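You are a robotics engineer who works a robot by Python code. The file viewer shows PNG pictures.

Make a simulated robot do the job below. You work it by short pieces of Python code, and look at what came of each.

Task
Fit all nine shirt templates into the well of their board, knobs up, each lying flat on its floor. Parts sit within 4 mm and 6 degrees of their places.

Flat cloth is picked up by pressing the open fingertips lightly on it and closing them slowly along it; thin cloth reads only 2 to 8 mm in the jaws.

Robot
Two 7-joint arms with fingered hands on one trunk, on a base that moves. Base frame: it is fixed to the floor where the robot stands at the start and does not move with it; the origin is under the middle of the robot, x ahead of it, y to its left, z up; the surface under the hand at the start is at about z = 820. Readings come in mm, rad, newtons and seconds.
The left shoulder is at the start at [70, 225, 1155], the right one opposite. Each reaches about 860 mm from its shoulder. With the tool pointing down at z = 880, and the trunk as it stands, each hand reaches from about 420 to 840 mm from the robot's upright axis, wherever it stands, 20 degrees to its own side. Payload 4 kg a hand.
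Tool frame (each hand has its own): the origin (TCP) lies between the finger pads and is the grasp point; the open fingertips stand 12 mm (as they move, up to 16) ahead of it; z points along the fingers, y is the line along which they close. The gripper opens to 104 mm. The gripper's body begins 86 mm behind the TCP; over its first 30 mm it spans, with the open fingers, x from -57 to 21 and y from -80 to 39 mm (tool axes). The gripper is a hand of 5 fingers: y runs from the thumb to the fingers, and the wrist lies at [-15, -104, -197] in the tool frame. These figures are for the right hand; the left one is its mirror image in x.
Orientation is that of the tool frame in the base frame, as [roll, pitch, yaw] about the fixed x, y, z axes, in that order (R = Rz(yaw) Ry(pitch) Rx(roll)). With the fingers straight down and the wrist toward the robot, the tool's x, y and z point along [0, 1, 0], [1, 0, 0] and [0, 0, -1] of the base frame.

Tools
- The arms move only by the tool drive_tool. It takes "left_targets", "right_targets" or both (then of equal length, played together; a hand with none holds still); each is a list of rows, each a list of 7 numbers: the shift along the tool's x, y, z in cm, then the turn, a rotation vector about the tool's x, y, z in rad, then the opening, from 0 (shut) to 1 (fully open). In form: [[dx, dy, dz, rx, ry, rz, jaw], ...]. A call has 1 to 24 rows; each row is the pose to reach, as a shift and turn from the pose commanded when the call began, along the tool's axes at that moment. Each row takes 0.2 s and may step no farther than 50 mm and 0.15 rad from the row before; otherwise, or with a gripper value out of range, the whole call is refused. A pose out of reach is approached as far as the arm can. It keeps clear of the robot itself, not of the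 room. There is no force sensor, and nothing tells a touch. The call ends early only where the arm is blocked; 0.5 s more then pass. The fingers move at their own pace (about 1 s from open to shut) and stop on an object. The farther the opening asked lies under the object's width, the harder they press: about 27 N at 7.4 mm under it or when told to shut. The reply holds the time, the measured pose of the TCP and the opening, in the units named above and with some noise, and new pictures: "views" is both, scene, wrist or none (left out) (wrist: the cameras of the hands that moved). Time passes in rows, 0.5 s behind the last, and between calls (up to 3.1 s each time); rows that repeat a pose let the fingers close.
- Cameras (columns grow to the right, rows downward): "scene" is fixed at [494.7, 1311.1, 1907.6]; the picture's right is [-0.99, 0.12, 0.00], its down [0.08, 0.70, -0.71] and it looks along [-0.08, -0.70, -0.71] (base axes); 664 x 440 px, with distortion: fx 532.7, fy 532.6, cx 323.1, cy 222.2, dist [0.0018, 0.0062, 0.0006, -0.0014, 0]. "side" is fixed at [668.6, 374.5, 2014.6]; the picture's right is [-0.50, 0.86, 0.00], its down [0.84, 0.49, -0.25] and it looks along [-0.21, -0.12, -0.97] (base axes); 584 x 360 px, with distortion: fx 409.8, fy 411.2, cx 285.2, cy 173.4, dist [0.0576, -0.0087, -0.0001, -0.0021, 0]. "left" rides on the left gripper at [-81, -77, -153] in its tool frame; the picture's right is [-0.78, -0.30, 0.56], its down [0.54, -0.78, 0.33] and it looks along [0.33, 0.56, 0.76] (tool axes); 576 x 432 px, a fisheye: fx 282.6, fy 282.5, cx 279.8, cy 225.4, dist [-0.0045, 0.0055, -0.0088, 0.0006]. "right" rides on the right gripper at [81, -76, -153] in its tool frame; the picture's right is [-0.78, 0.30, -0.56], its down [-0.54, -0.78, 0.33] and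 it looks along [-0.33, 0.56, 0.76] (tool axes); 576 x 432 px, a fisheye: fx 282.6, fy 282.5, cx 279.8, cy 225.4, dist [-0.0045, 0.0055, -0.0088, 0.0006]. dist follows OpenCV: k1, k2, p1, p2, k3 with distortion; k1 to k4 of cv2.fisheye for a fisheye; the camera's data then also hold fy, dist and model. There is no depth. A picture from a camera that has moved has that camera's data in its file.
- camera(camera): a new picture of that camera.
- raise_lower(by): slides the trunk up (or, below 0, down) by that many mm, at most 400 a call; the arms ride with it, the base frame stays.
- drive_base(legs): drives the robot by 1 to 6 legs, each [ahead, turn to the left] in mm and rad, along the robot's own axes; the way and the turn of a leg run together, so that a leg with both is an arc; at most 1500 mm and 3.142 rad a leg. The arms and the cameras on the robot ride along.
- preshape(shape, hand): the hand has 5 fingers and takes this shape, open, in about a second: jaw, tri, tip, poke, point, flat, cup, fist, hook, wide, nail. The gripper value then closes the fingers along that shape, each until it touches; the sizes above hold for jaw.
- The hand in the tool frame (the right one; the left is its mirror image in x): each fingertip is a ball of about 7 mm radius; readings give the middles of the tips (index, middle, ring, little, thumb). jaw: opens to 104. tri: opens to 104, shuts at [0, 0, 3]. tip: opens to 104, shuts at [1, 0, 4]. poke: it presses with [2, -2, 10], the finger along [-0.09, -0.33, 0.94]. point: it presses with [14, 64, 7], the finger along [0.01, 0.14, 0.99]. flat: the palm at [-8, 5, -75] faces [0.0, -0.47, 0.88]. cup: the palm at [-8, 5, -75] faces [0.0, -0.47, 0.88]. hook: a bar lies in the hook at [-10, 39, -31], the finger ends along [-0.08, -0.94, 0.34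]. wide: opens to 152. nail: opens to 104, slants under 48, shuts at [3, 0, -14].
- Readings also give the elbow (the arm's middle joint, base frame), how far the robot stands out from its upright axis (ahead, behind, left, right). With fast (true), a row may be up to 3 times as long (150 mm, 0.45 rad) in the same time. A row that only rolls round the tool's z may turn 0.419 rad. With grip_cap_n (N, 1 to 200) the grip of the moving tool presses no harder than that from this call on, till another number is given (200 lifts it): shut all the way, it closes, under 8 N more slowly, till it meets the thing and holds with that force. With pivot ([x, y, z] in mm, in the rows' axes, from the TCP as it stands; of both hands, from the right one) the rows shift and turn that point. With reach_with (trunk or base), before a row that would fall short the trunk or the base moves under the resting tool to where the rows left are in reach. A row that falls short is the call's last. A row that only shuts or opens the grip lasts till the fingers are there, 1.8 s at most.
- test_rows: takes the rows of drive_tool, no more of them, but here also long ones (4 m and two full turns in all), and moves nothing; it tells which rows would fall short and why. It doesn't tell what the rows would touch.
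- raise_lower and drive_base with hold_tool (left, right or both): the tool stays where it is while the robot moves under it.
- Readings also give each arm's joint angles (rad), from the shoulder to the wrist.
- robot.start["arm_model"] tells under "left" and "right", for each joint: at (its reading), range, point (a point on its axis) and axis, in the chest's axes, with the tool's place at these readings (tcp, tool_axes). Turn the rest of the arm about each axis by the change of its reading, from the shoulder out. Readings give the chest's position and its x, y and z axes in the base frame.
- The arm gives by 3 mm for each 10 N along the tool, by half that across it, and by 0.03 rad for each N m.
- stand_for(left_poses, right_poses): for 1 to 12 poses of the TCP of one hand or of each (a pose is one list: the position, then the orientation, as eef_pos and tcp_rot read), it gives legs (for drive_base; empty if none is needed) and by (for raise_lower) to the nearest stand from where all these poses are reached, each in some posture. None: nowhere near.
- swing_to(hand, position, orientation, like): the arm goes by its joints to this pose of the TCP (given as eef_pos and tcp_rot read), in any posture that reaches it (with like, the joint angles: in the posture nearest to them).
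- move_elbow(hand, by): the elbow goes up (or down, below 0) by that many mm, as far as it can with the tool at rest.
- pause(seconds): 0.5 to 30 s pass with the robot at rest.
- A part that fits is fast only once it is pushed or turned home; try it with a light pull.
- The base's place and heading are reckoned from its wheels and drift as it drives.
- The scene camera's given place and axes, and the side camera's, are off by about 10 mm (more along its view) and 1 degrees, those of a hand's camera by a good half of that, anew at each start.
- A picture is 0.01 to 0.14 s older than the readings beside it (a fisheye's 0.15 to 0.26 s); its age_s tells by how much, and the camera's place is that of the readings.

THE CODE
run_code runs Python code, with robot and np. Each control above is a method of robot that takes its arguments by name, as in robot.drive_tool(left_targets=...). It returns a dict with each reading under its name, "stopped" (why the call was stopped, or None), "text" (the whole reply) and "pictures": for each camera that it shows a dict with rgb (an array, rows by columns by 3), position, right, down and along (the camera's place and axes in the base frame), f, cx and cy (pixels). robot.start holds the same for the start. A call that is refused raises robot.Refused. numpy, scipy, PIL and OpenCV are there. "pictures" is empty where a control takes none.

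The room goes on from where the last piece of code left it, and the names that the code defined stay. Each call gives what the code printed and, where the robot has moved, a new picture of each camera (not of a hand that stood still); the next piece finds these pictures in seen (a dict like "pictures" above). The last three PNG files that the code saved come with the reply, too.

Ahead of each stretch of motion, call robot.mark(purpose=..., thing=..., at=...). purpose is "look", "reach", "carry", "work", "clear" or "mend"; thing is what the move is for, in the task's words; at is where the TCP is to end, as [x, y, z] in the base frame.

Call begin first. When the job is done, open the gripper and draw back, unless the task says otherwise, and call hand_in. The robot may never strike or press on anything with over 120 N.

Request:
begin()

```text
The code runs in /workdir/runs/start0.
time_s: 0.0
left_eef_pos: [352.9, 498.4, 1072.6]
left_tcp_rot: [-3.141, 0.001, 1.57]
left_gripper_width: 103.6
left_shape: jaw
left_fingertips: [[-6.0, 57.6, 3.0], [10.5, 60.0, 3.8], [27.9, 59.7, 0.1], [43.4, 56.9, -18.3], [0.5, -59.0, 2.2]]
left_joint angles: [-0.278, 1.138, 1.086, 2.084, 1.401, -1.796, 0.126]
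left_elbow: [45.6, 530.6, 1034.0]
right_eef_pos: [434.4, 77.9, 1123.5]
right_tcp_rot: [3.141, 0.001, 1.572]
right_gripper_width: 103.4
right_shape: jaw
right_fingertips: [[5.0, 57.4, 1.9], [-10.9, 59.3, 4.5], [-27.7, 58.5, 0.2], [-43.2, 57.1, -19.1], [0.0, -59.2, 1.9]]
right_joint angles: [1.73, 0.047, -1.182, 1.834, 1.152, -2.011, 1.595]
right_elbow: [391.8, -221.5, 1216.5]
trunk travel left (down, up): [-650.0, 290.0]
robot x, y, heading: [-0.2, -1.5, 0.001]
stands out: [510.0, 270.0, 596.0, 308.0]
chest position: [-0.0, 0.5, 1155.8]
chest axes: [[1.0, 0.0, -0.0001], [0.0, 1.0, -0.0002], [0.0001, 0.0002, 1.0]]
at 0 s; pictures: scene, right, left, side
```

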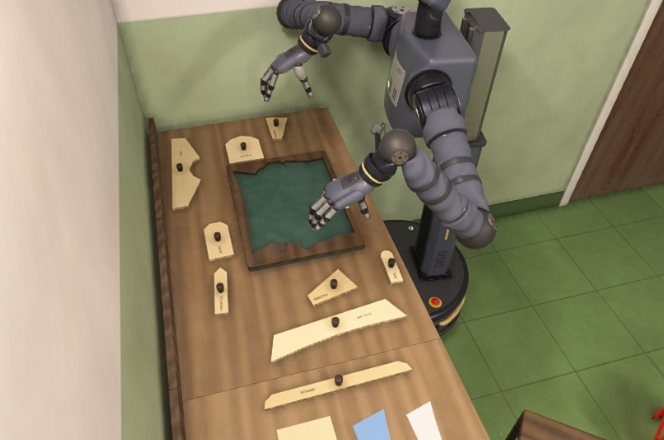

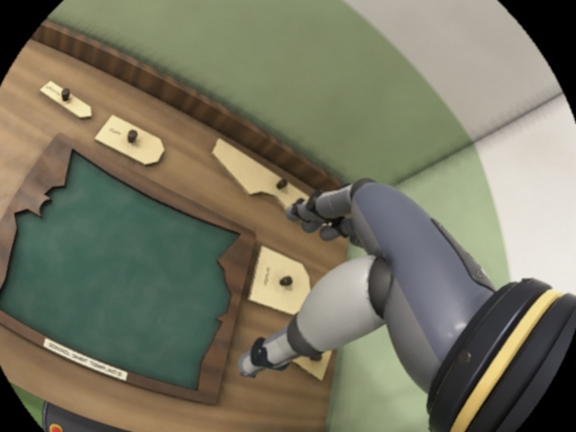

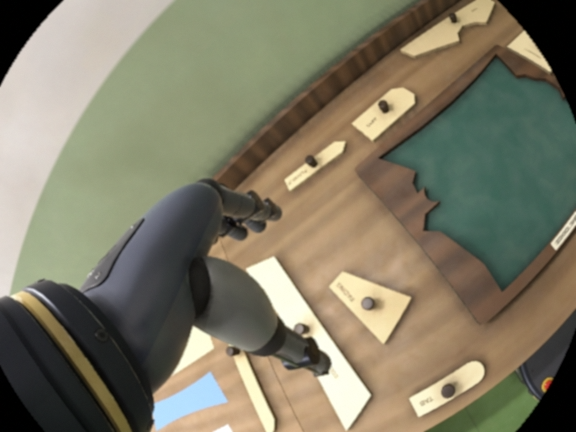

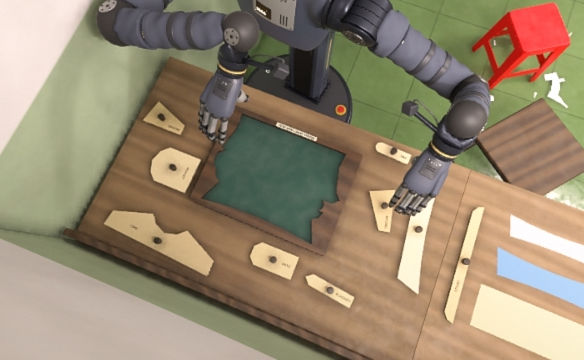

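```python
import numpy as np, cv2, os, json, pickle
from PIL import Image
S=robot.start
print(S.keys())
for k,v in S['pictures'].items():
    print(k,{a:(b if a!='rgb' else b.shape) for a,b in v.items()})
print(S['arm_model'])
print(os.getcwd(), os.listdir('.'))
def up(img,s,name,box=None):
    if box is not None:
        x0,y0,x1,y1=box; img=img[y0:y1,x0:x1]
    im=cv2.resize(np.ascontiguousarray(img),None,fx=s,fy=s,interpolation=cv2.INTER_CUBIC)
    Image.fromarray(im).save(name)
P0=S['pictures']
up(P0['side']['rgb'],3,'side.png',(50,40,520,360))
up(P0['scene']['rgb'],4,'scene.png',(140,100,450,440))
```

```text
dict_keys(['stopped', 'text', 'time_s', 'left_eef_pos', 'left_tcp_rot', 'left_gripper_width', 'left_shape', 'left_fingertips', 'left_joint angles', 'left_elbow', 'right_eef_pos', 'right_tcp_rot', 'right_gripper_width', 'right_shape', 'right_fingertips', 'right_joint angles', 'right_elbow', 'trunk travel left (down, up)', 'robot x, y, heading', 'stands out', 'chest position', 'chest axes', 'pictures', 'arm_model'])
scene {'position': array([ 494.7, 1311.1, 1907.6]), 'right': array([-0.9928,  0.1199,  0.    ]), 'down': array([ 0.0849,  0.7035, -0.7056]), 'along': array([-0.0846, -0.7005, -0.7087]), 'f': 532.7, 'cx': 323.1, 'cy': 222.2, 'fy': 532.6, 'dist': array([ 0.0018,  0.0062,  0.0006, -0.0014,  0.    ]), 'model': 'radial', 'age_s': 0.106, 'rgb': (440, 664, 3)}
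right {'position': array([ 356.4,  157.8, 1276.1]), 'right': array([ 0.2985, -0.7756,  0.5563]), 'down': array([-0.7761, -0.5363, -0.3316]), 'along': array([ 0.5555, -0.3327, -0.762 ]), 'f': 282.6, 'cx': 279.8, 'cy': 225.4, 'fy': 282.5, 'dist': array([-0.0045,  0.0055, -0.0088,  0.0006]), 'model': 'fisheye', 'age_s': 0.248, 'rgb': (432, 576, 3)}
left {'position': array([ 275.8,  417.9, 1224.2]), 'right': array([-0.2961, -0.7764, -0.5564]), 'down': array([-0.7762,  0.535 , -0.3334]), 'along': array([ 0.5565,  0.3331, -0.761 ]), 'f': 282.6, 'cx': 279.8, 'cy': 225.4, 'fy': 282.5, 'dist': array([-0.0045,  0.0055, -0.0088,  0.0006]), 'model': 'fisheye', 'age_s': 0.158, 'rgb': (432, 576, 3)}
side {'position': array([ 668.6,  374.5, 2014.6]), 'right': array([-0.5027,  0.8645,  0.    ]), 'down': array([ 0.8378,  0.4872, -0.2465]), 'along': array([-0.2131, -0.1239, -0.9691]), 'f': 409.8, 'cx': 285.2, 'cy': 173.4, 'fy': 411.2, 'dist': array([ 0.0576, -0.0087, -0.0001, -0.0021,  0.    ]), 'model': 'radial', 'age_s': 0.124, 'rgb': (360, 584, 3)}
{'left': {'at': [-0.27716, 1.13761, 1.08594, 2.08357, 1.4015, -1.79542, 0.12514], 'range': [[-1.15192, 2.96706], [-0.40143, 2.56563], [-2.56563, 2.56563], [0.03491, 2.51327], [-2.86234, 2.86234], [-2.00713, 2.00713], [-3.00197, 3.00197]], 'point': [[69.8, 154.7, 0.1], [69.8, 224.7, 0.1], [58.5, 314.6, -39.8], [45.3, 531.7, -120.1], [113.2, 539.1, -45.4], [247.7, 513.4, 114.8], [280.8, 513.3, 70.9]], 'axis': [[0.0, -1.0, -0.0002], [0.9619, 0.0001, -0.2734], [0.1148, -0.9077, 0.4036], [0.7354, -0.1955, -0.6488], [-0.6382, 0.1219, -0.7601], [-0.1005, -0.9921, -0.0747], [-0.6019, 0.0009, 0.7986]], 'slides': [False, False, False, False, False, False, False], 'tcp': [352.2, 498.2, -82.4], 'tool_axes': [[0.0008, 1.0, -0.0005], [1.0, -0.0008, 0.0001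], [0.0001, -0.0005, -1.0]]}, 'right': {'at': [1.73032, 0.04747, -1.18194, 1.83469, 1.15157, -2.0101, 1.59471], 'range': [[-1.15192, 2.96706], [-0.40143, 2.56563], [-2.56563, 2.56563], [0.03491, 2.51327], [-2.86234, 2.86234], [-2.00713, 2.00713], [-3.00197, 3.00197]], 'point': [[69.8, -155.3, 0.0], [69.8, -225.3, 0.0], [167.5, -230.0, 15.7], [394.9, -222.5, 60.1], [386.7, -128.8, 97.6], [329.1, 61.9, 166.4], [362.2, 61.9, 122.5]], 'axis': [[0.0, -1.0, -0.0002], [0.1591, 0.0002, -0.9873], [0.9862, -0.0476, 0.1589], [-0.165, -0.3789, 0.9106], [-0.2736, 0.9046, 0.3268], [0.7984, 0.0241, 0.6017], [0.6019, 0.0005, -0.7986]], 'slides': [False, False, False, False, False, False, False], 'tcp': [433.5, 77.0, -30.8], 'tool_axes': [[-0.0004, 1.0, 0.0003], [1.0, 0.0004, 0.0001], [0.0001, 0.0003, -1.0]]}}
/workdir/runs/start0 ['now.json', '.link', '.new', '.mark', '.shown', 'printed.txt', 'pics']
at 0 s; pictures: side.png, scene.png
```

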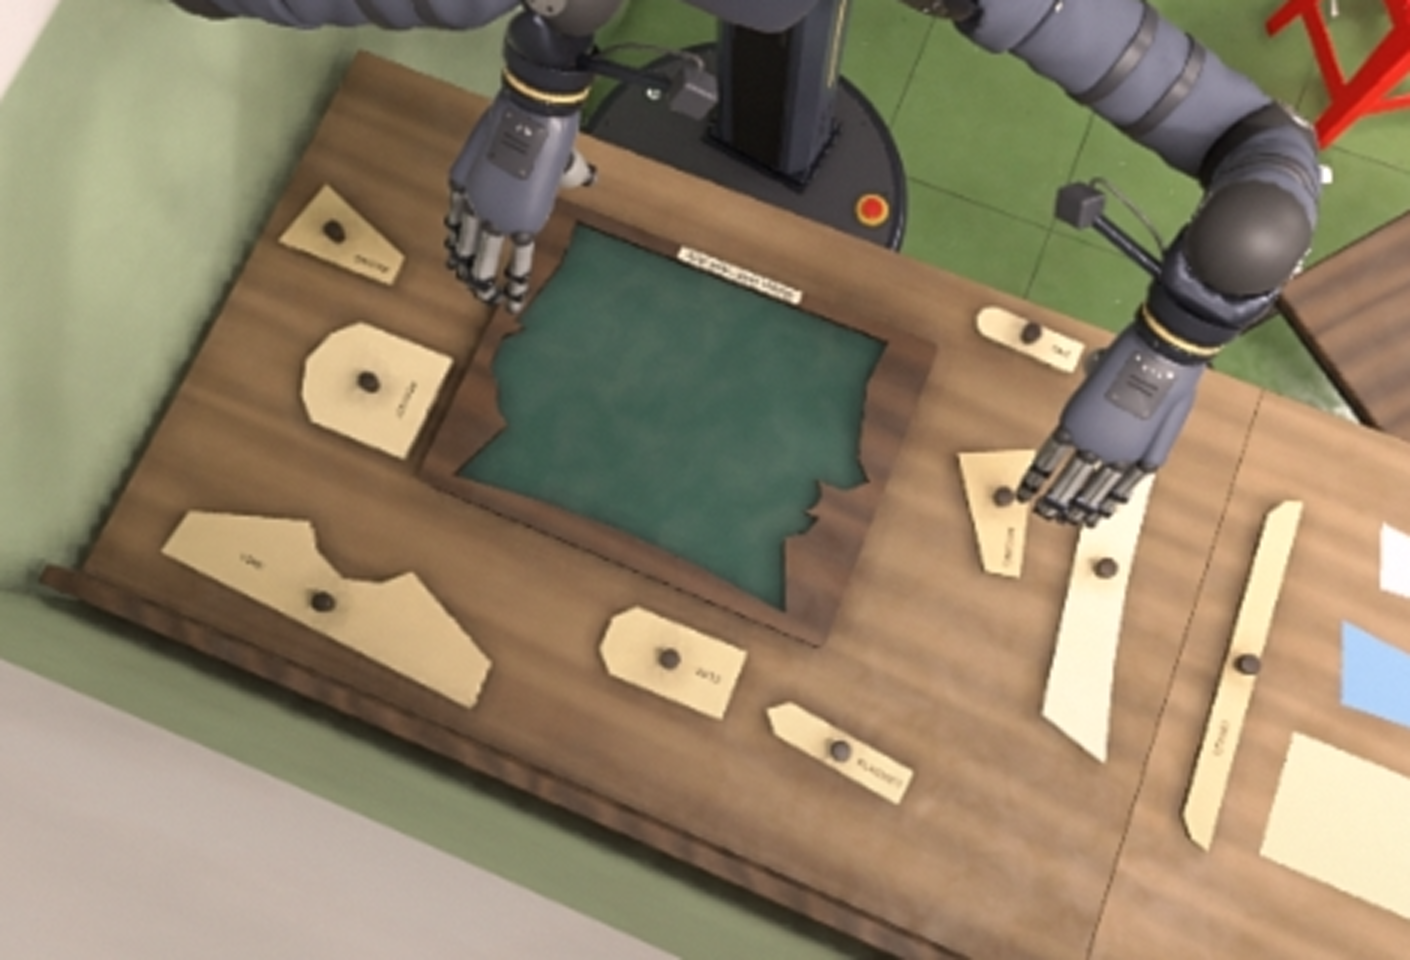

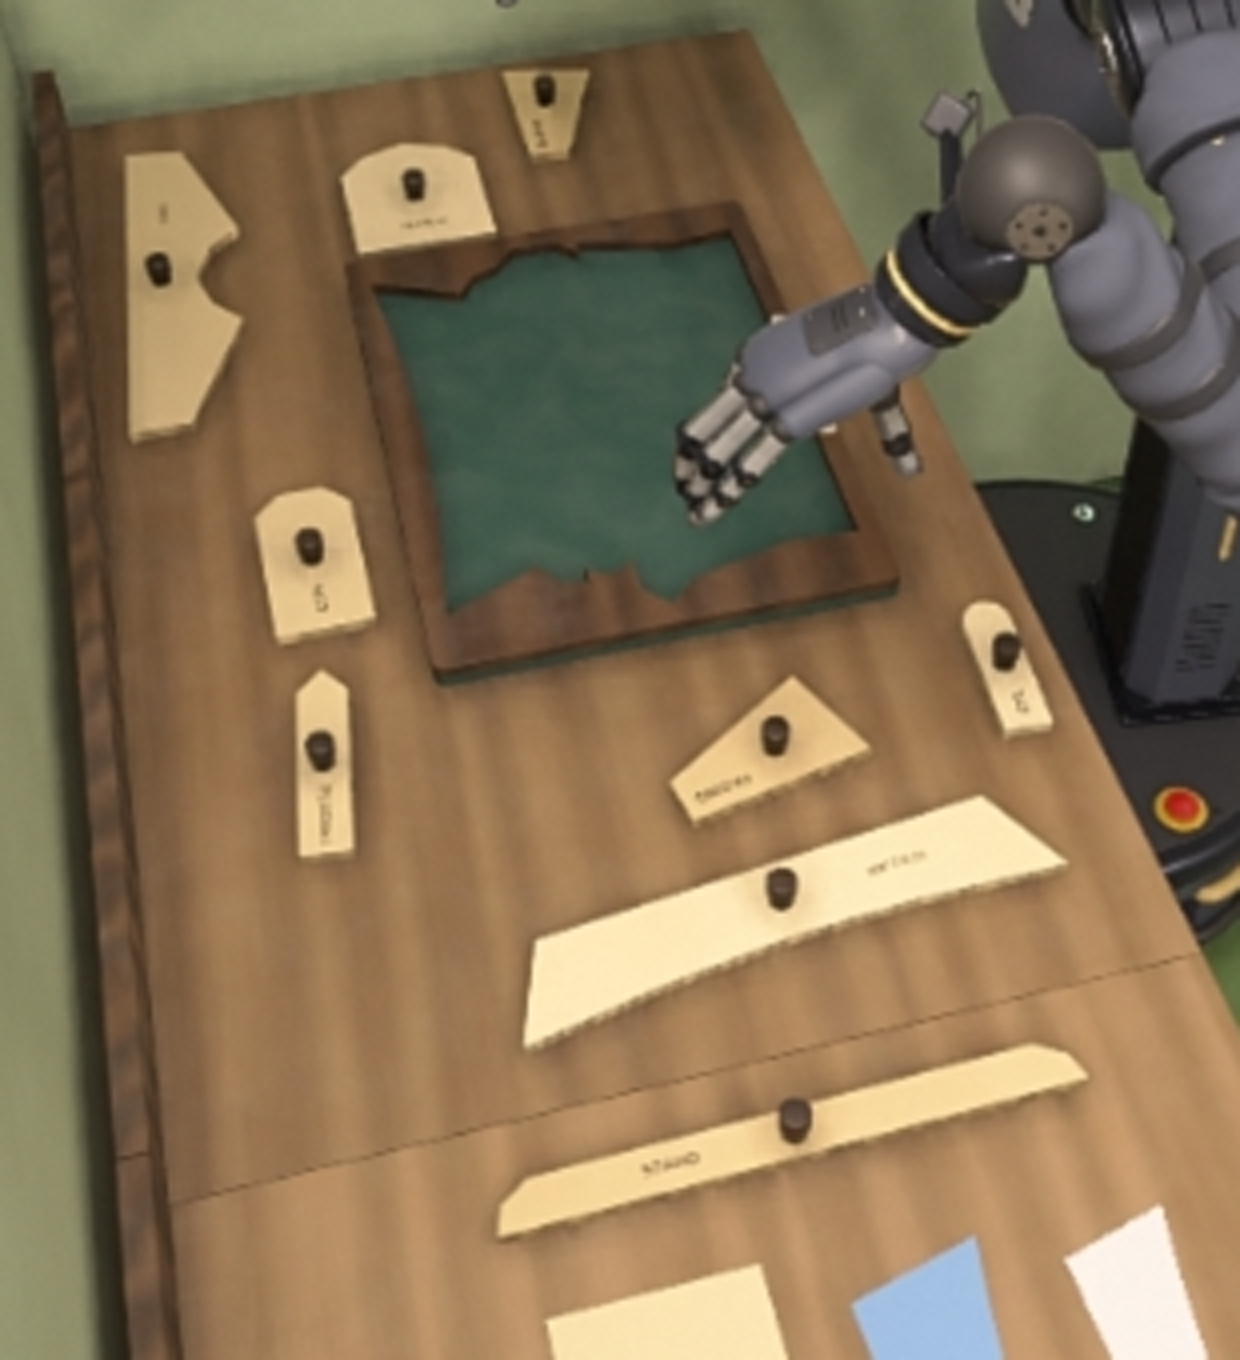

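```python
def grab(name,n=6):
    ps=[robot.camera(camera=name)['pictures'][name] for _ in range(n)]
    c=dict(ps[0]); c['rgb']=np.mean([p['rgb'].astype(np.float32) for p in ps],0)
    for k in ['position','right','down','along']:
        c[k]=np.mean([p[k] for p in ps],0)
    c['sd']=np.std([p['position'] for p in ps],0)
    return c
C0={n:grab(n,10) for n in ['scene','side','left','right']}
for n,c in C0.items(): print(n,c['position'],c['sd'],c['along'])
pickle.dump(C0,open('C0.pkl','wb'))
lib='''
import numpy as np, cv2
from PIL import Image
from scipy.spatial.transform import Rotation as Rot
def camR(c):
    R=np.array([c['right'],c['down'],c['along']],float)
    u,s,vt=np.linalg.svd(R); return u@vt
def proj(c,P):
    P=np.asarray(P,float); sh=P.shape[:-1]; P=P.reshape(-1,3)
    q=(P-c['position'])@camR(c).T
    d=c['dist']
    if c['model']=='fisheye':
        r=np.hypot(q[:,0],q[:,1])+1e-12; th=np.arctan2(r,q[:,2]); t2=th*th
        td=th*(1+d[0]*t2+d[1]*t2**2+d[2]*t2**3+d[3]*t2**4)
        x=q[:,0]/r*td; y=q[:,1]/r*td
    else:
        a=q[:,0]/q[:,2]; b=q[:,1]/q[:,2]; r2=a*a+b*b
        k=1+d[0]*r2+d[1]*r2**2+d[4]*r2**3
        x=a*k+2*d[2]*a*b+d[3]*(r2+2*a*a); y=b*k+d[2]*(r2+2*b*b)+2*d[3]*a*b
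    return np.stack([x*c['f']+c['cx'],y*c['fy']+c['cy']],-1).reshape(sh+(2,))
def ray(c,uv):
    uv=np.asarray(uv,float); sh=uv.shape[:-1]; uv=uv.reshape(-1,2)
    x=(uv[:,0]-c['cx'])/c['f']; y=(uv[:,1]-c['cy'])/c['fy']; d=c['dist']
    if c['model']=='fisheye':
        td=np.hypot(x,y)+1e-12; th=td.copy()
        for _ in range(20):
            t2=th*th; th=td/(1+d[0]*t2+d[1]*t2**2+d[2]*t2**3+d[3]*t2**4)
        q=np.stack([x/td*np.sin(th),y/td*np.sin(th),np.cos(th)],-1)
    else:
        a,b=x.copy(),y.copy()
        for _ in range(20):
            r2=a*a+b*b;k=1+d[0]*r2+d[1]*r2**2+d[4]*r2**3
            a,b=(x-2*d[2]*a*b-d[3]*(r2+2*a*a))/k,(y-d[2]*(r2+2*b*b)-2*d[3]*a*b)/k
        q=np.stack([a,b,np.ones_like(a)],-1); q/=np.linalg.norm(q,axis=1)[:,None]
    return (q@camR(c)).reshape(sh+(3,))
def back(c,uv,z):
    r=ray(c,uv); t=(z-c['position'][2])/r[...,2]
    return c['position']+r*t[...,None]
def ortho(c,z,box,s):
    # box=(x0,x1,y0,y1); picture up=+x, left=+y ; s px per mm
    x0,x1,y0,y1=box
    xs=x1-np.arange(int((x1-x0)*s))/s; ys=y1-np.arange(int((y1-y0)*s))/s
    X,Y=np.meshgrid(xs,ys,indexing='ij')
    uv=proj(c,np.stack([X,Y,np.full_like(X,z)],-1)).astype(np.float32)
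    return cv2.remap(c['rgb'].astype(np.float32),uv[...,0],uv[...,1],cv2.INTER_CUBIC)
def o2p(box,s,xy):
    xy=np.asarray(xy,float)
    return np.stack([(box[3]-xy[...,1])*s,(box[1]-xy[...,0])*s],-1)
def grid(im,box,s,step=50):
    im=np.clip(im,0,255).astype(np.uint8).copy()
    x0,x1,y0,y1=box
    for x in range(int(np.ceil(x0/step))*step,int(x1)+1,step):
        r=int(round((x1-x)*s)); cv2.putText(im,str(x),(2,r+4),0,0.4,(255,255,255),1)
        for y in range(int(np.ceil(y0/step))*step,int(y1)+1,step):
            cv2.drawMarker(im,(int(round((y1-y)*s)),r),(0,255,255),cv2.MARKER_CROSS,5,1)
    for y in range(int(np.ceil(y0/step))*step,int(y1)+1,step):
        cv2.putText(im,str(y),(int((y1-y)*s)-12,12),0,0.4,(255,255,255),1)
    return im
def save(im,name): Image.fromarray(np.clip(im,0,255).astype(np.uint8)).save(name)
def up(img,s,box=None):
    if box is not None:
        x0,y0,x1,y1=box; img=img[y0:y1,x0:x1]
    return cv2.resize(np.ascontiguousarray(img),None,fx=s,fy=s,interpolation=cv2.INTER_CUBIC)
'''
open('lib.py','w').write(lib); exec(lib)
box=(230,900,-250,850)
for n in ['side','left','right']:
    save(grid(ortho(C0[n],826,box,1.4),box,1.4),f'o_{n}.png')
```

```text
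scene [ 494.7 1311.1 1907.6] [5.68434189e-14 2.27373675e-13 0.00000000e+00] [-0.0846 -0.7005 -0.7087]
side [ 668.6  374.5 2014.6] [1.13686838e-13 0.00000000e+00 0.00000000e+00] [-0.2131 -0.1239 -0.9691]
left [ 275.8  417.9 1224.2] [5.68434189e-14 0.00000000e+00 2.27373675e-13] [ 0.5565  0.3331 -0.761 ]
right [ 356.4  157.8 1276.1] [5.68434189e-14 2.84217094e-14 2.27373675e-13] [ 0.5555 -0.3327 -0.762 ]
at 0 s; pictures: o_side.png, o_left.png, o_right.png
```

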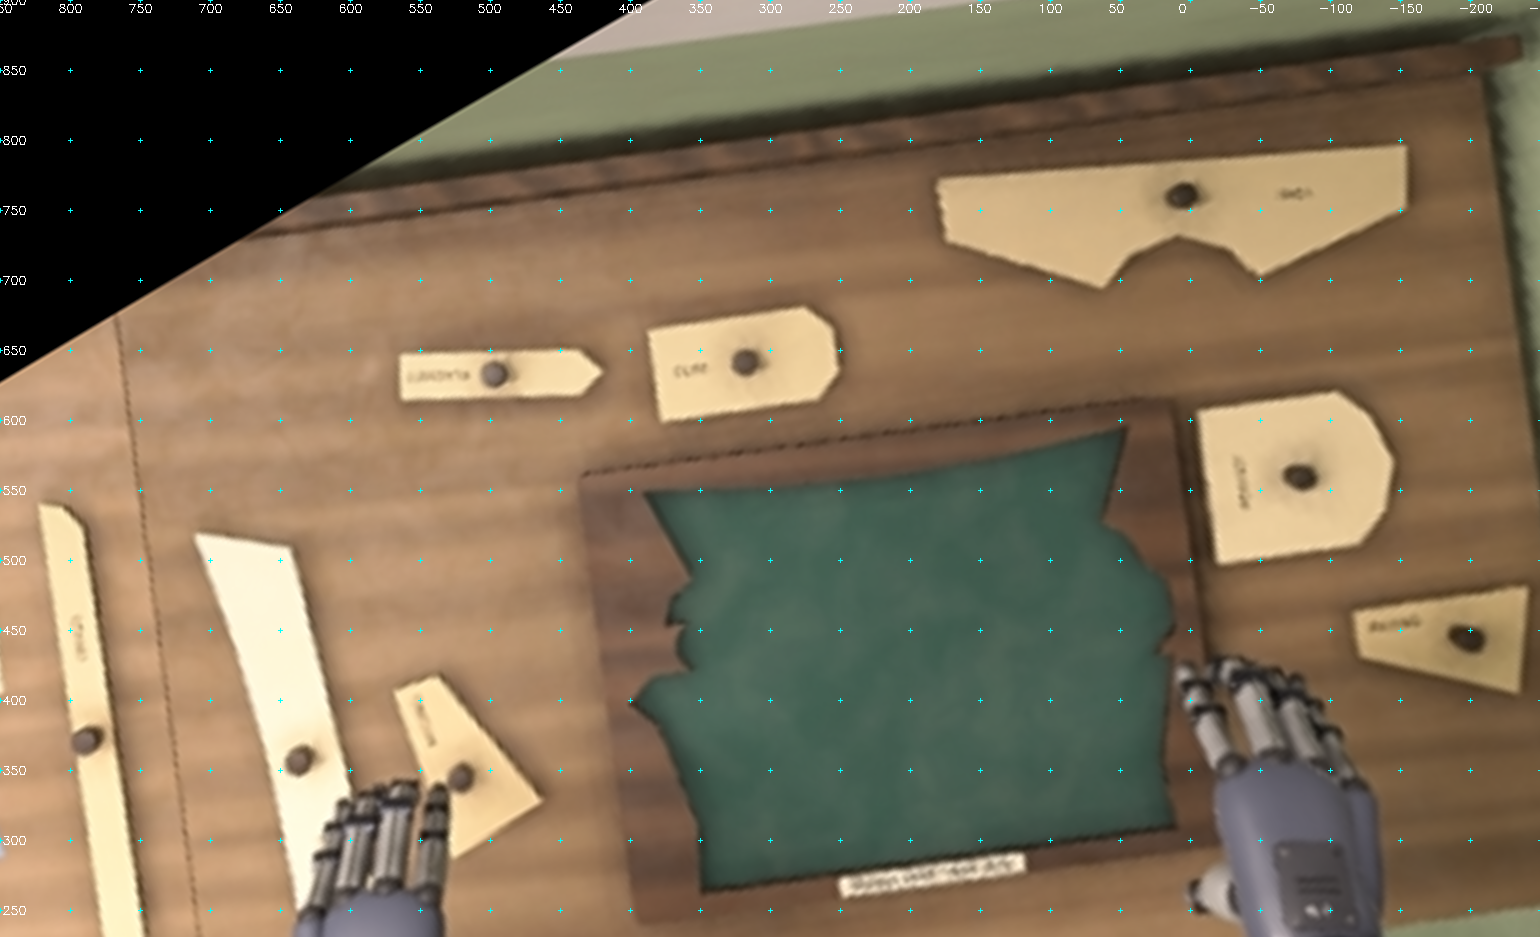

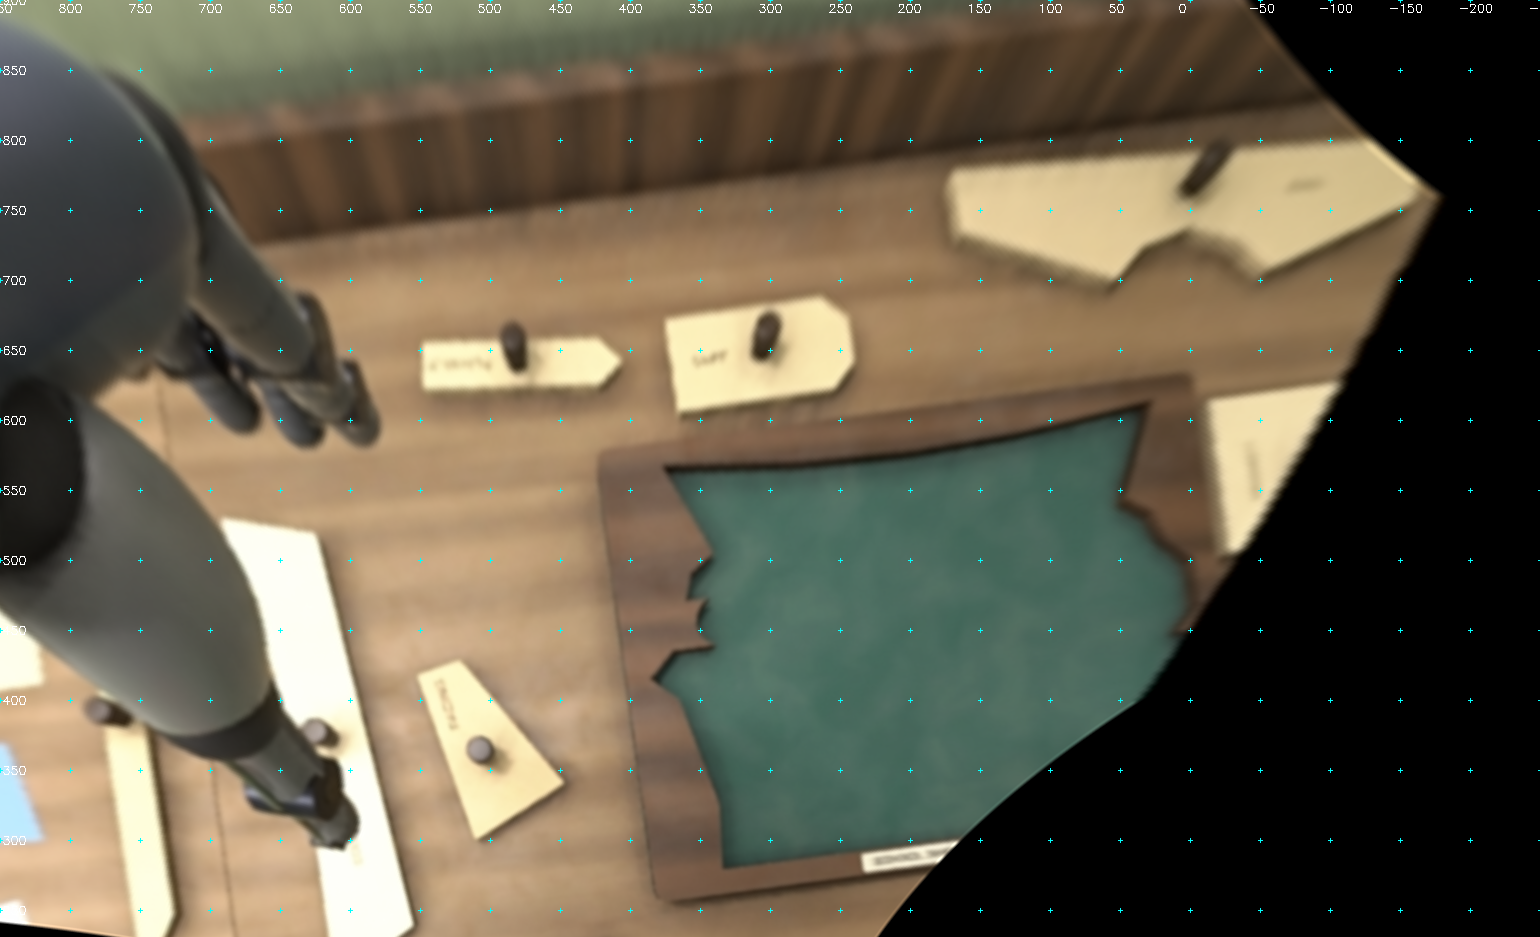

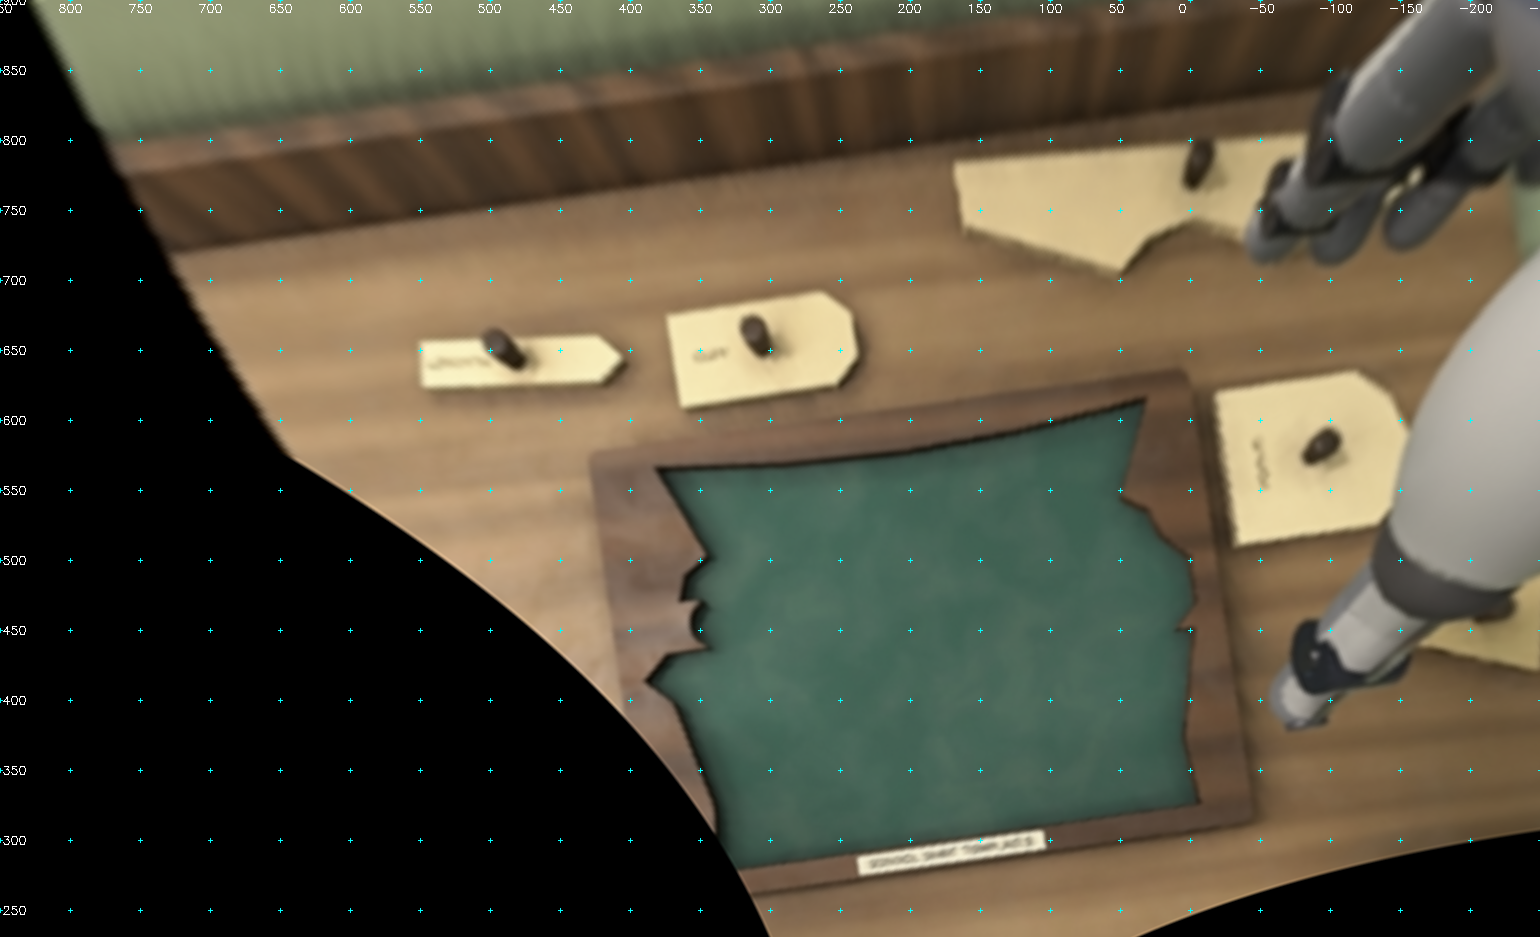

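```python
box=(150,900,-280,880)
save(grid(ortho(C0['scene'],826,box,1.3),box,1.3),'o_scene.png')
save(up(C0['left']['rgb'],4,(220,0,576,432)),'l.png')
save(up(C0['right']['rgb'],4,(0,60,360,432)),'r.png')
```

```text
at 0 s; pictures: o_scene.png, l.png, r.png
```

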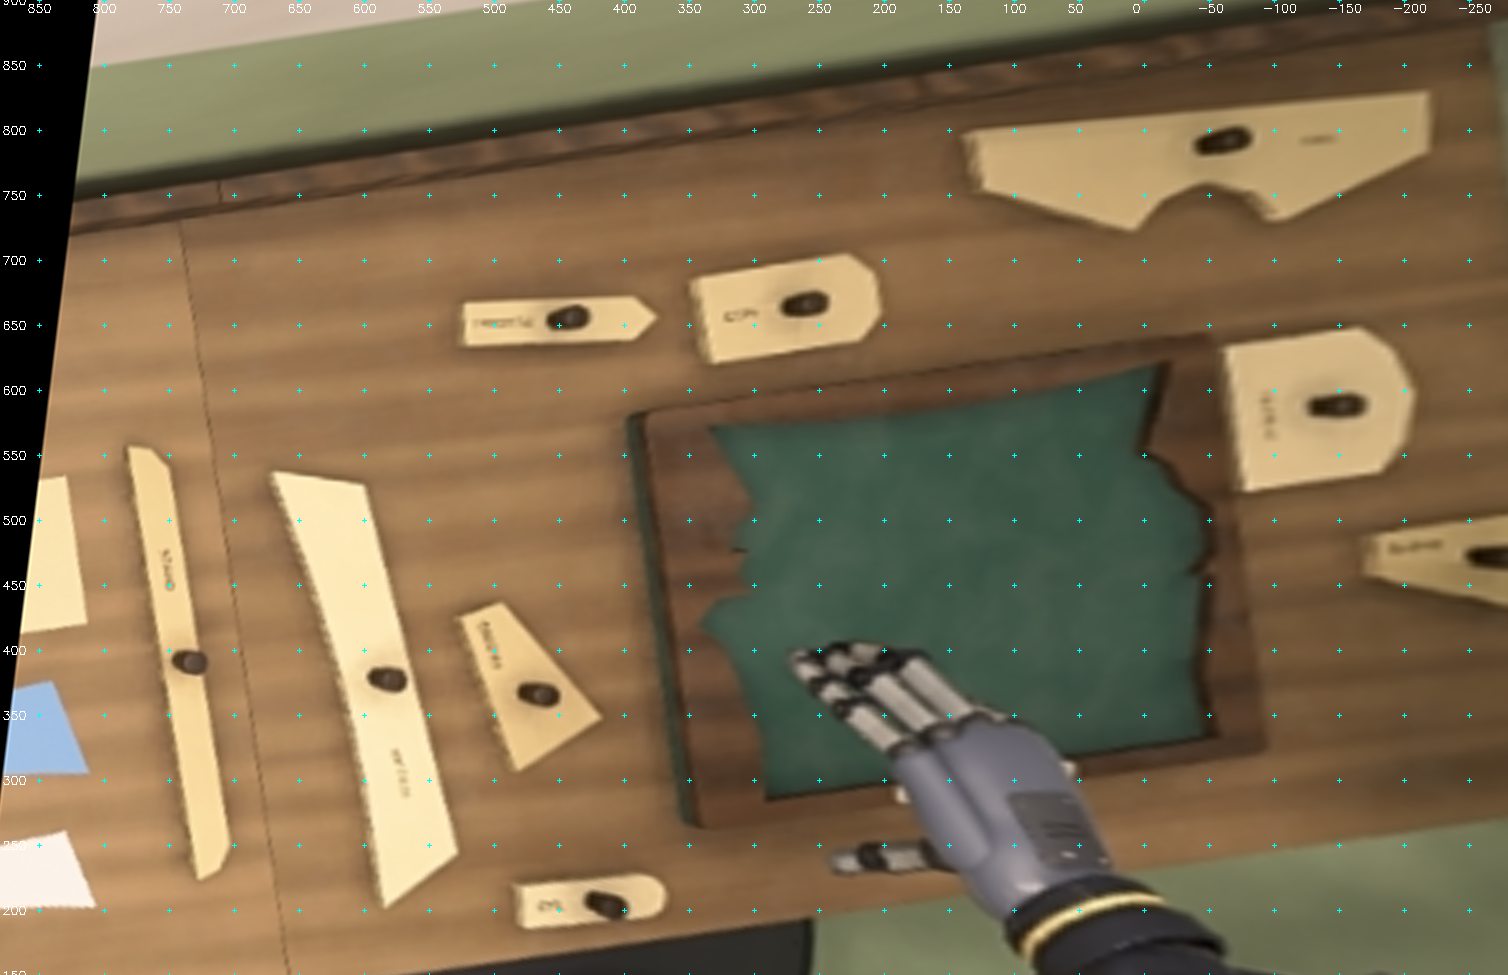

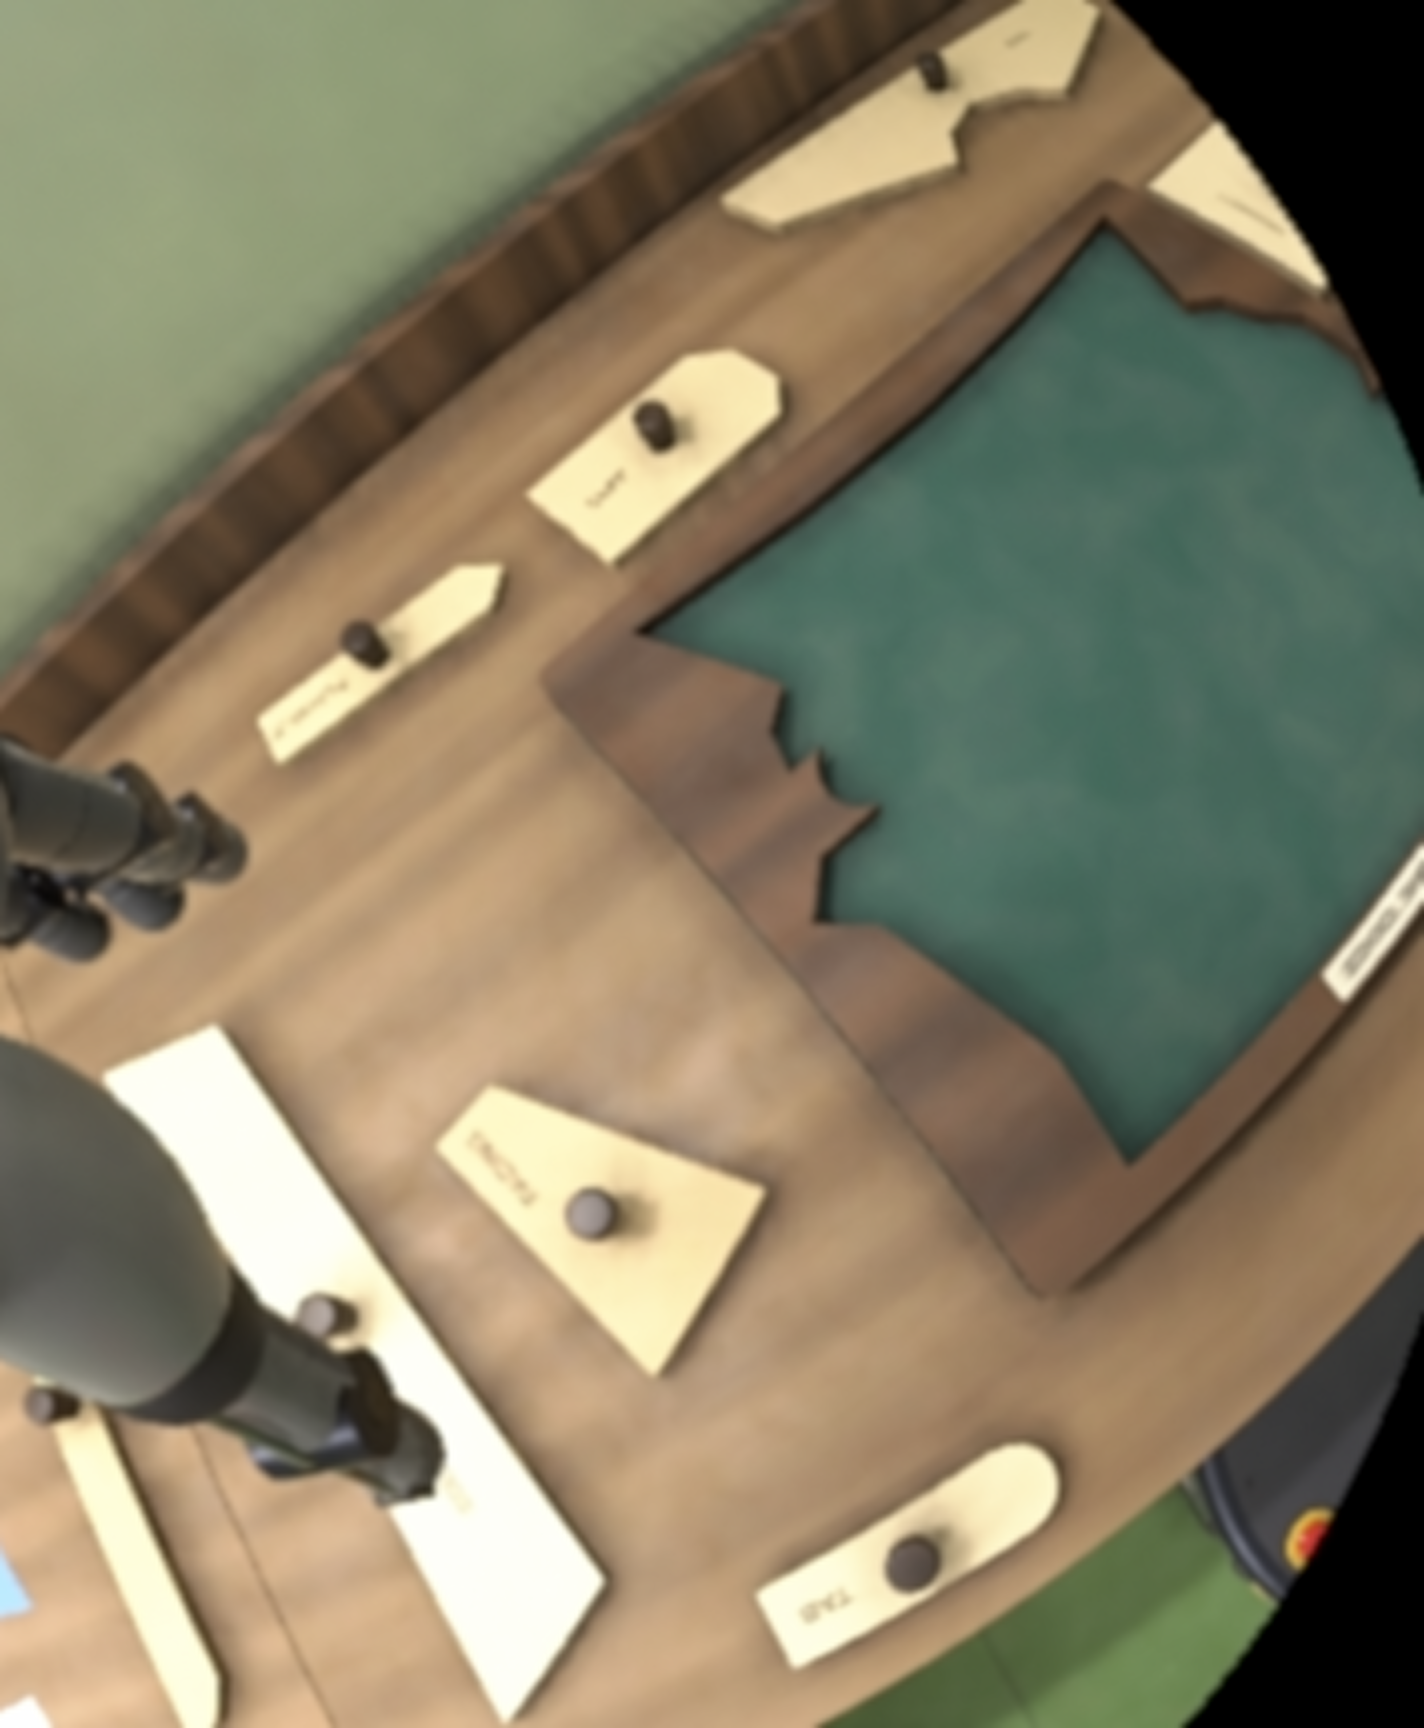

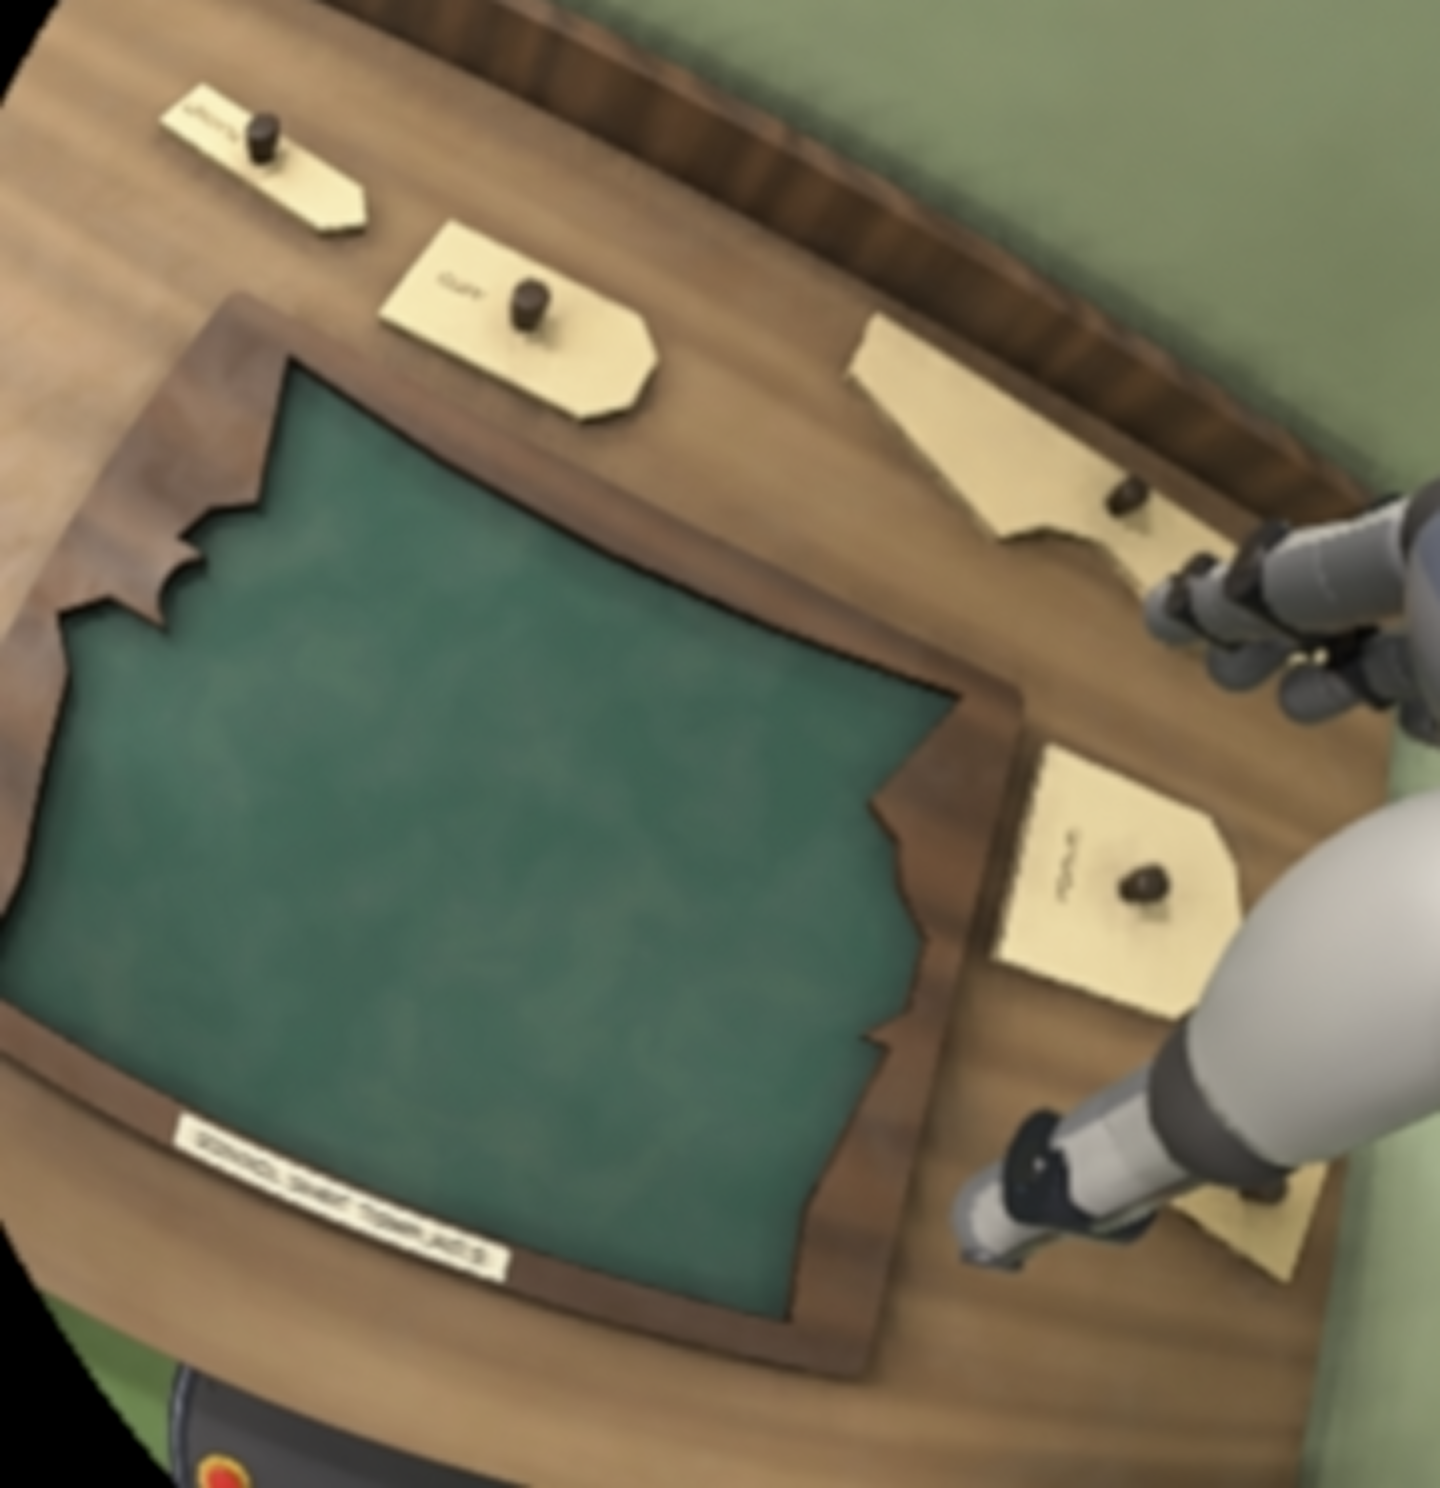

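```python
from scipy.optimize import least_squares
def so(p): # side ortho px -> side pixel
    return proj(C0['side'],[900-p[1]/1.4,850-p[0]/1.4,826])
def sc(p):
    return proj(C0['scene'],[900-p[1]/1.3,880-p[0]/1.3,826])
def lz(p): return np.array([(p[0]+.5)/4-.5+220,(p[1]+.5)/4-.5])
def rz(p): return np.array([(p[0]+.5)/4-.5,(p[1]+.5)/4-.5+60])
N=None
# name: side, scene, left, right
T={
'yoke':[((937,180),(970,133),(722,201),(876,314)),((1406,146),(1429,93),N,N),((1407,206),(1429,150),(1098,10),N),((1260,275),(1277,219),(1066,93),N),((1230,249),(1250,193),(1022,88),(1098,540)),((1180,236),(1207,183),(971,104),(1047,528)),((1131,254),(1163,200),(952,131),N),((1103,288),(1135,230),(958,162),N),((946,240),(982,188),(775,226),(848,371))],
'cuff':[((648,331),(696,278),(527,494),(451,220)),((806,307),(849,254),(683,355),(642,315)),((834,328),(874,272),(727,349),(658,357)),((839,370),(881,311),(779,378),(628,407)),((820,399),(862,340),(781,412),(582,419)),((662,422),(712,362),(610,563),(379,314))],
'placket':[((400,355),(464,303),(257,718),(204,83)),((581,349),(635,297),(460,565),(362,187)),((603,371),(657,317),(503,566),(367,223)),((583,395),(637,339),(492,606),(322,231)),((401,400),(466,345),(279,764),(160,120))],
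'pocket':[((1198,410),(1228,348),(1148,186),(1049,744)),((1337,391),(1362,328),N,(1209,816)),((1369,414),(1391,349),N,(1235,868)),((1394,463),(1415,392),N,N),((1384,515),(1405,443),N,N),((1360,544),(1382,470),N,N),((1218,565),(1246,490),N,(998,957))],
'facR':[((1353,612),(1376,536),N,N),((1527,586),N,N,N),((1520,693),N,N,(1287,1281)),((1360,657),(1379,575),N,N)],
'facL':[((394,691),(460,617),(435,1146),N),((438,675),(501,603),(490,1086),N),((542,801),(601,717),(767,1191),N),((455,858),(518,769),(657,1377),N)],
'collar':[((195,534),(274,472),(104,1076),N),((291,548),(365,486),(217,1025),N),(N,(458,853),(605,1581),N),(N,(386,906),(507,1722),N)],
'stand':[((39,504),(128,447),N,N),((63,506),(152,449),N,N),((83,525),(169,467),N,N),(N,(229,845),(219,1678),N),(N,(220,868),N,N),(N,(199,879),N,N)],
'tab':[(N,(518,885),(756,1595),N),(N,(522,927),(795,1668),N)],
'well':[((644,492),(708,426),(637,631),(290,353)),((1127,428),(1172,362),(1105,214),(964,695)),((1103,525),(1148,452),(1193,300),(873,803)),((1128,537),N,N,(898,842)),((1145,567),N,N,(903,888)),((1168,587),N,N,(928,938)),((1173,625),N,N,(912,1005)),((1158,652),N,N,(868,1036)),((1171,655),N,N,(890,1046)),((1163,762),N,N,(808,1207)),((1175,827),(1219,737),N,(791,1322)),((701,890),(765,800),(1130,1165),N),((698,828),N,(1058,1053),(22,880)),((660,720),N,(885,925),(66,680)),((632,704),(701,623),(815,921),(58,611)),((652,677),N,(821,856),(110,596)),((692,669),N,(867,808),(160,622)),((684,625),N,(815,752),(197,554)),((666,624),N,(790,771),(177,540)),((672,596),N,(769,735),(205,510)),((692,580),(752,498),(779,688),(256,500))],
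}
cams=['side','scene','left','right']; conv=[so,sc,lz,rz]
obs=[];pts=[]
for nm,L in T.items():
    for i,row in enumerate(L):
        k=len(pts); g=[]
        for j,p in enumerate(row):
            if p is not None:
                uv=conv[j](p); obs.append((j,k,uv)); g.append(back(C0[cams[j]],uv,826)[:2])
        pts.append((nm,i,np.mean(g,0)))
def adj(c,d):
    c=dict(c); R=camR(c)
    c['position']=c['position']+R.T@d[:3]
    R2=Rot.from_rotvec(d[3:6]).as_matrix().T@R
    c['right'],c['down'],c['along']=R2
    return c
isw=np.array([p[0]=='well' for p in pts])
def res(x):
    cs=[adj(C0[n],x[6*j:6*j+6]) for j,n in enumerate(cams)]
    P=np.c_[x[26:].reshape(-1,2),np.where(isw,x[25],x[24])]
    pr=[proj(c,P) for c in cs]
    r=[(pr[j][k]-uv)/0.5 for j,k,uv in obs]
    pri=[x[0:3]/10,x[3:6]/0.015,x[6:9]/10,x[9:12]/0.015,x[12:15]/3,x[15:18]/0.008,x[18:21]/3,x[21:24]/0.008]
    return np.concatenate(r+pri)
x0=np.r_[np.zeros(24),826,832,np.ravel([p[2] for p in pts])]
sol=least_squares(res,x0,loss='soft_l1',x_scale='jac')
x=sol.x; np.set_printoptions(precision=3,suppress=True,linewidth=150)
print(x[:24].reshape(4,6),x[24:26],np.sqrt(np.mean(sol.fun**2))*.5)
V0={nm:np.array([x[26:].reshape(-1,2)[k] for k,p in enumerate(pts) if p[0]==nm]) for nm in T}
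for nm,v in V0.items(): print(nm,np.round(v,1).tolist(),np.round(np.linalg.norm(np.roll(v,-1,0)-v,axis=1),1))
CA={n:adj(C0[n],x[6*j:6*j+6]) for j,n in enumerate(cams)}
xBA0=x.copy()
```

```text
[[-5.775 12.99   3.928  0.007 -0.011 -0.005]
 [-6.663  1.259 -6.275 -0.015  0.012 -0.007]
 [ 1.04  -1.06  -2.89  -0.003 -0.001 -0.006]
 [-3.087 -0.06  -0.054 -0.003  0.005  0.002]] [822.978 835.569] 1.1120053182193639
yoke [[783.8, 167.8], [811.1, -168.1], [768.1, -168.8], [716.8, -62.4], [736.4, -38.6], [744.8, -3.3], [731.9, 27.8], [708.2, 48.2], [741.0, 161.6]] [337.   42.9 118.1  30.9  36.2  33.7  31.3 118.1  43.2]
cuff [[675.5, 373.6], [693.6, 261.9], [679.1, 242.1], [646.7, 237.2], [627.0, 250.9], [610.4, 363.4]] [113.2  24.6  32.7  24.  113.7  65.9]
placket [[657.5, 549.2], [661.5, 421.9], [646.0, 405.0], [628.8, 419.9], [624.8, 548.2]] [127.4  23.   22.8 128.5  32.7]
pocket [[620.6, -20.3], [635.2, -120.0], [617.8, -144.3], [584.9, -161.2], [547.1, -154.3], [526.4, -137.3], [511.2, -35.5]] [100.8  29.9  37.   38.4  26.8 102.9 110.5]
facR [[477.1, -132.9], [496.9, -257.8], [420.4, -252.6], [446.2, -137.5]] [126.4  76.7 118.   31.3]
facL [[417.5, 551.7], [428.3, 521.1], [340.0, 445.1], [298.9, 507.7]] [ 32.4 116.6  74.9 126.5]
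collar [[528.5, 693.4], [518.4, 625.3], [236.3, 553.1], [195.4, 607.6]] [ 68.9 291.2  68.2 344. ]
stand [[548.5, 804.3], [547.0, 786.6], [533.3, 773.1], [243.1, 726.3], [224.4, 733.6], [216.0, 749.6]] [ 17.7  19.3 294.   20.   18.1 337. ]
tab [[210.6, 505.0], [179.0, 501.7]] [31.8 31.8]
well [[561.5, 375.7], [609.5, 33.5], [540.2, 50.1], [531.0, 32.9], [513.1, 22.4], [498.6, 3.7], [469.4, -0.8], [449.1, 11.3], [448.9, 1.2], [373.2, 7.5], [326.5, -3.1], [279.4, 331.9], [324.1, 334.4], [396.2, 362.4], [412.6, 383.1], [431.7, 368.2], [436.9, 342.7], [467.8, 347.0], [467.3, 359.1], [484.9, 357.3], [500.5, 342.1]] [345.6  71.2  19.5  20.8  23.6  29.5  23.6  10.1  76.   47.9 338.2  44.8  77.3  26.4  24.2  26.   31.2  12.1  17.7  21.8  69.6]
at 0 s; pictures: none, as the robot has not moved
```

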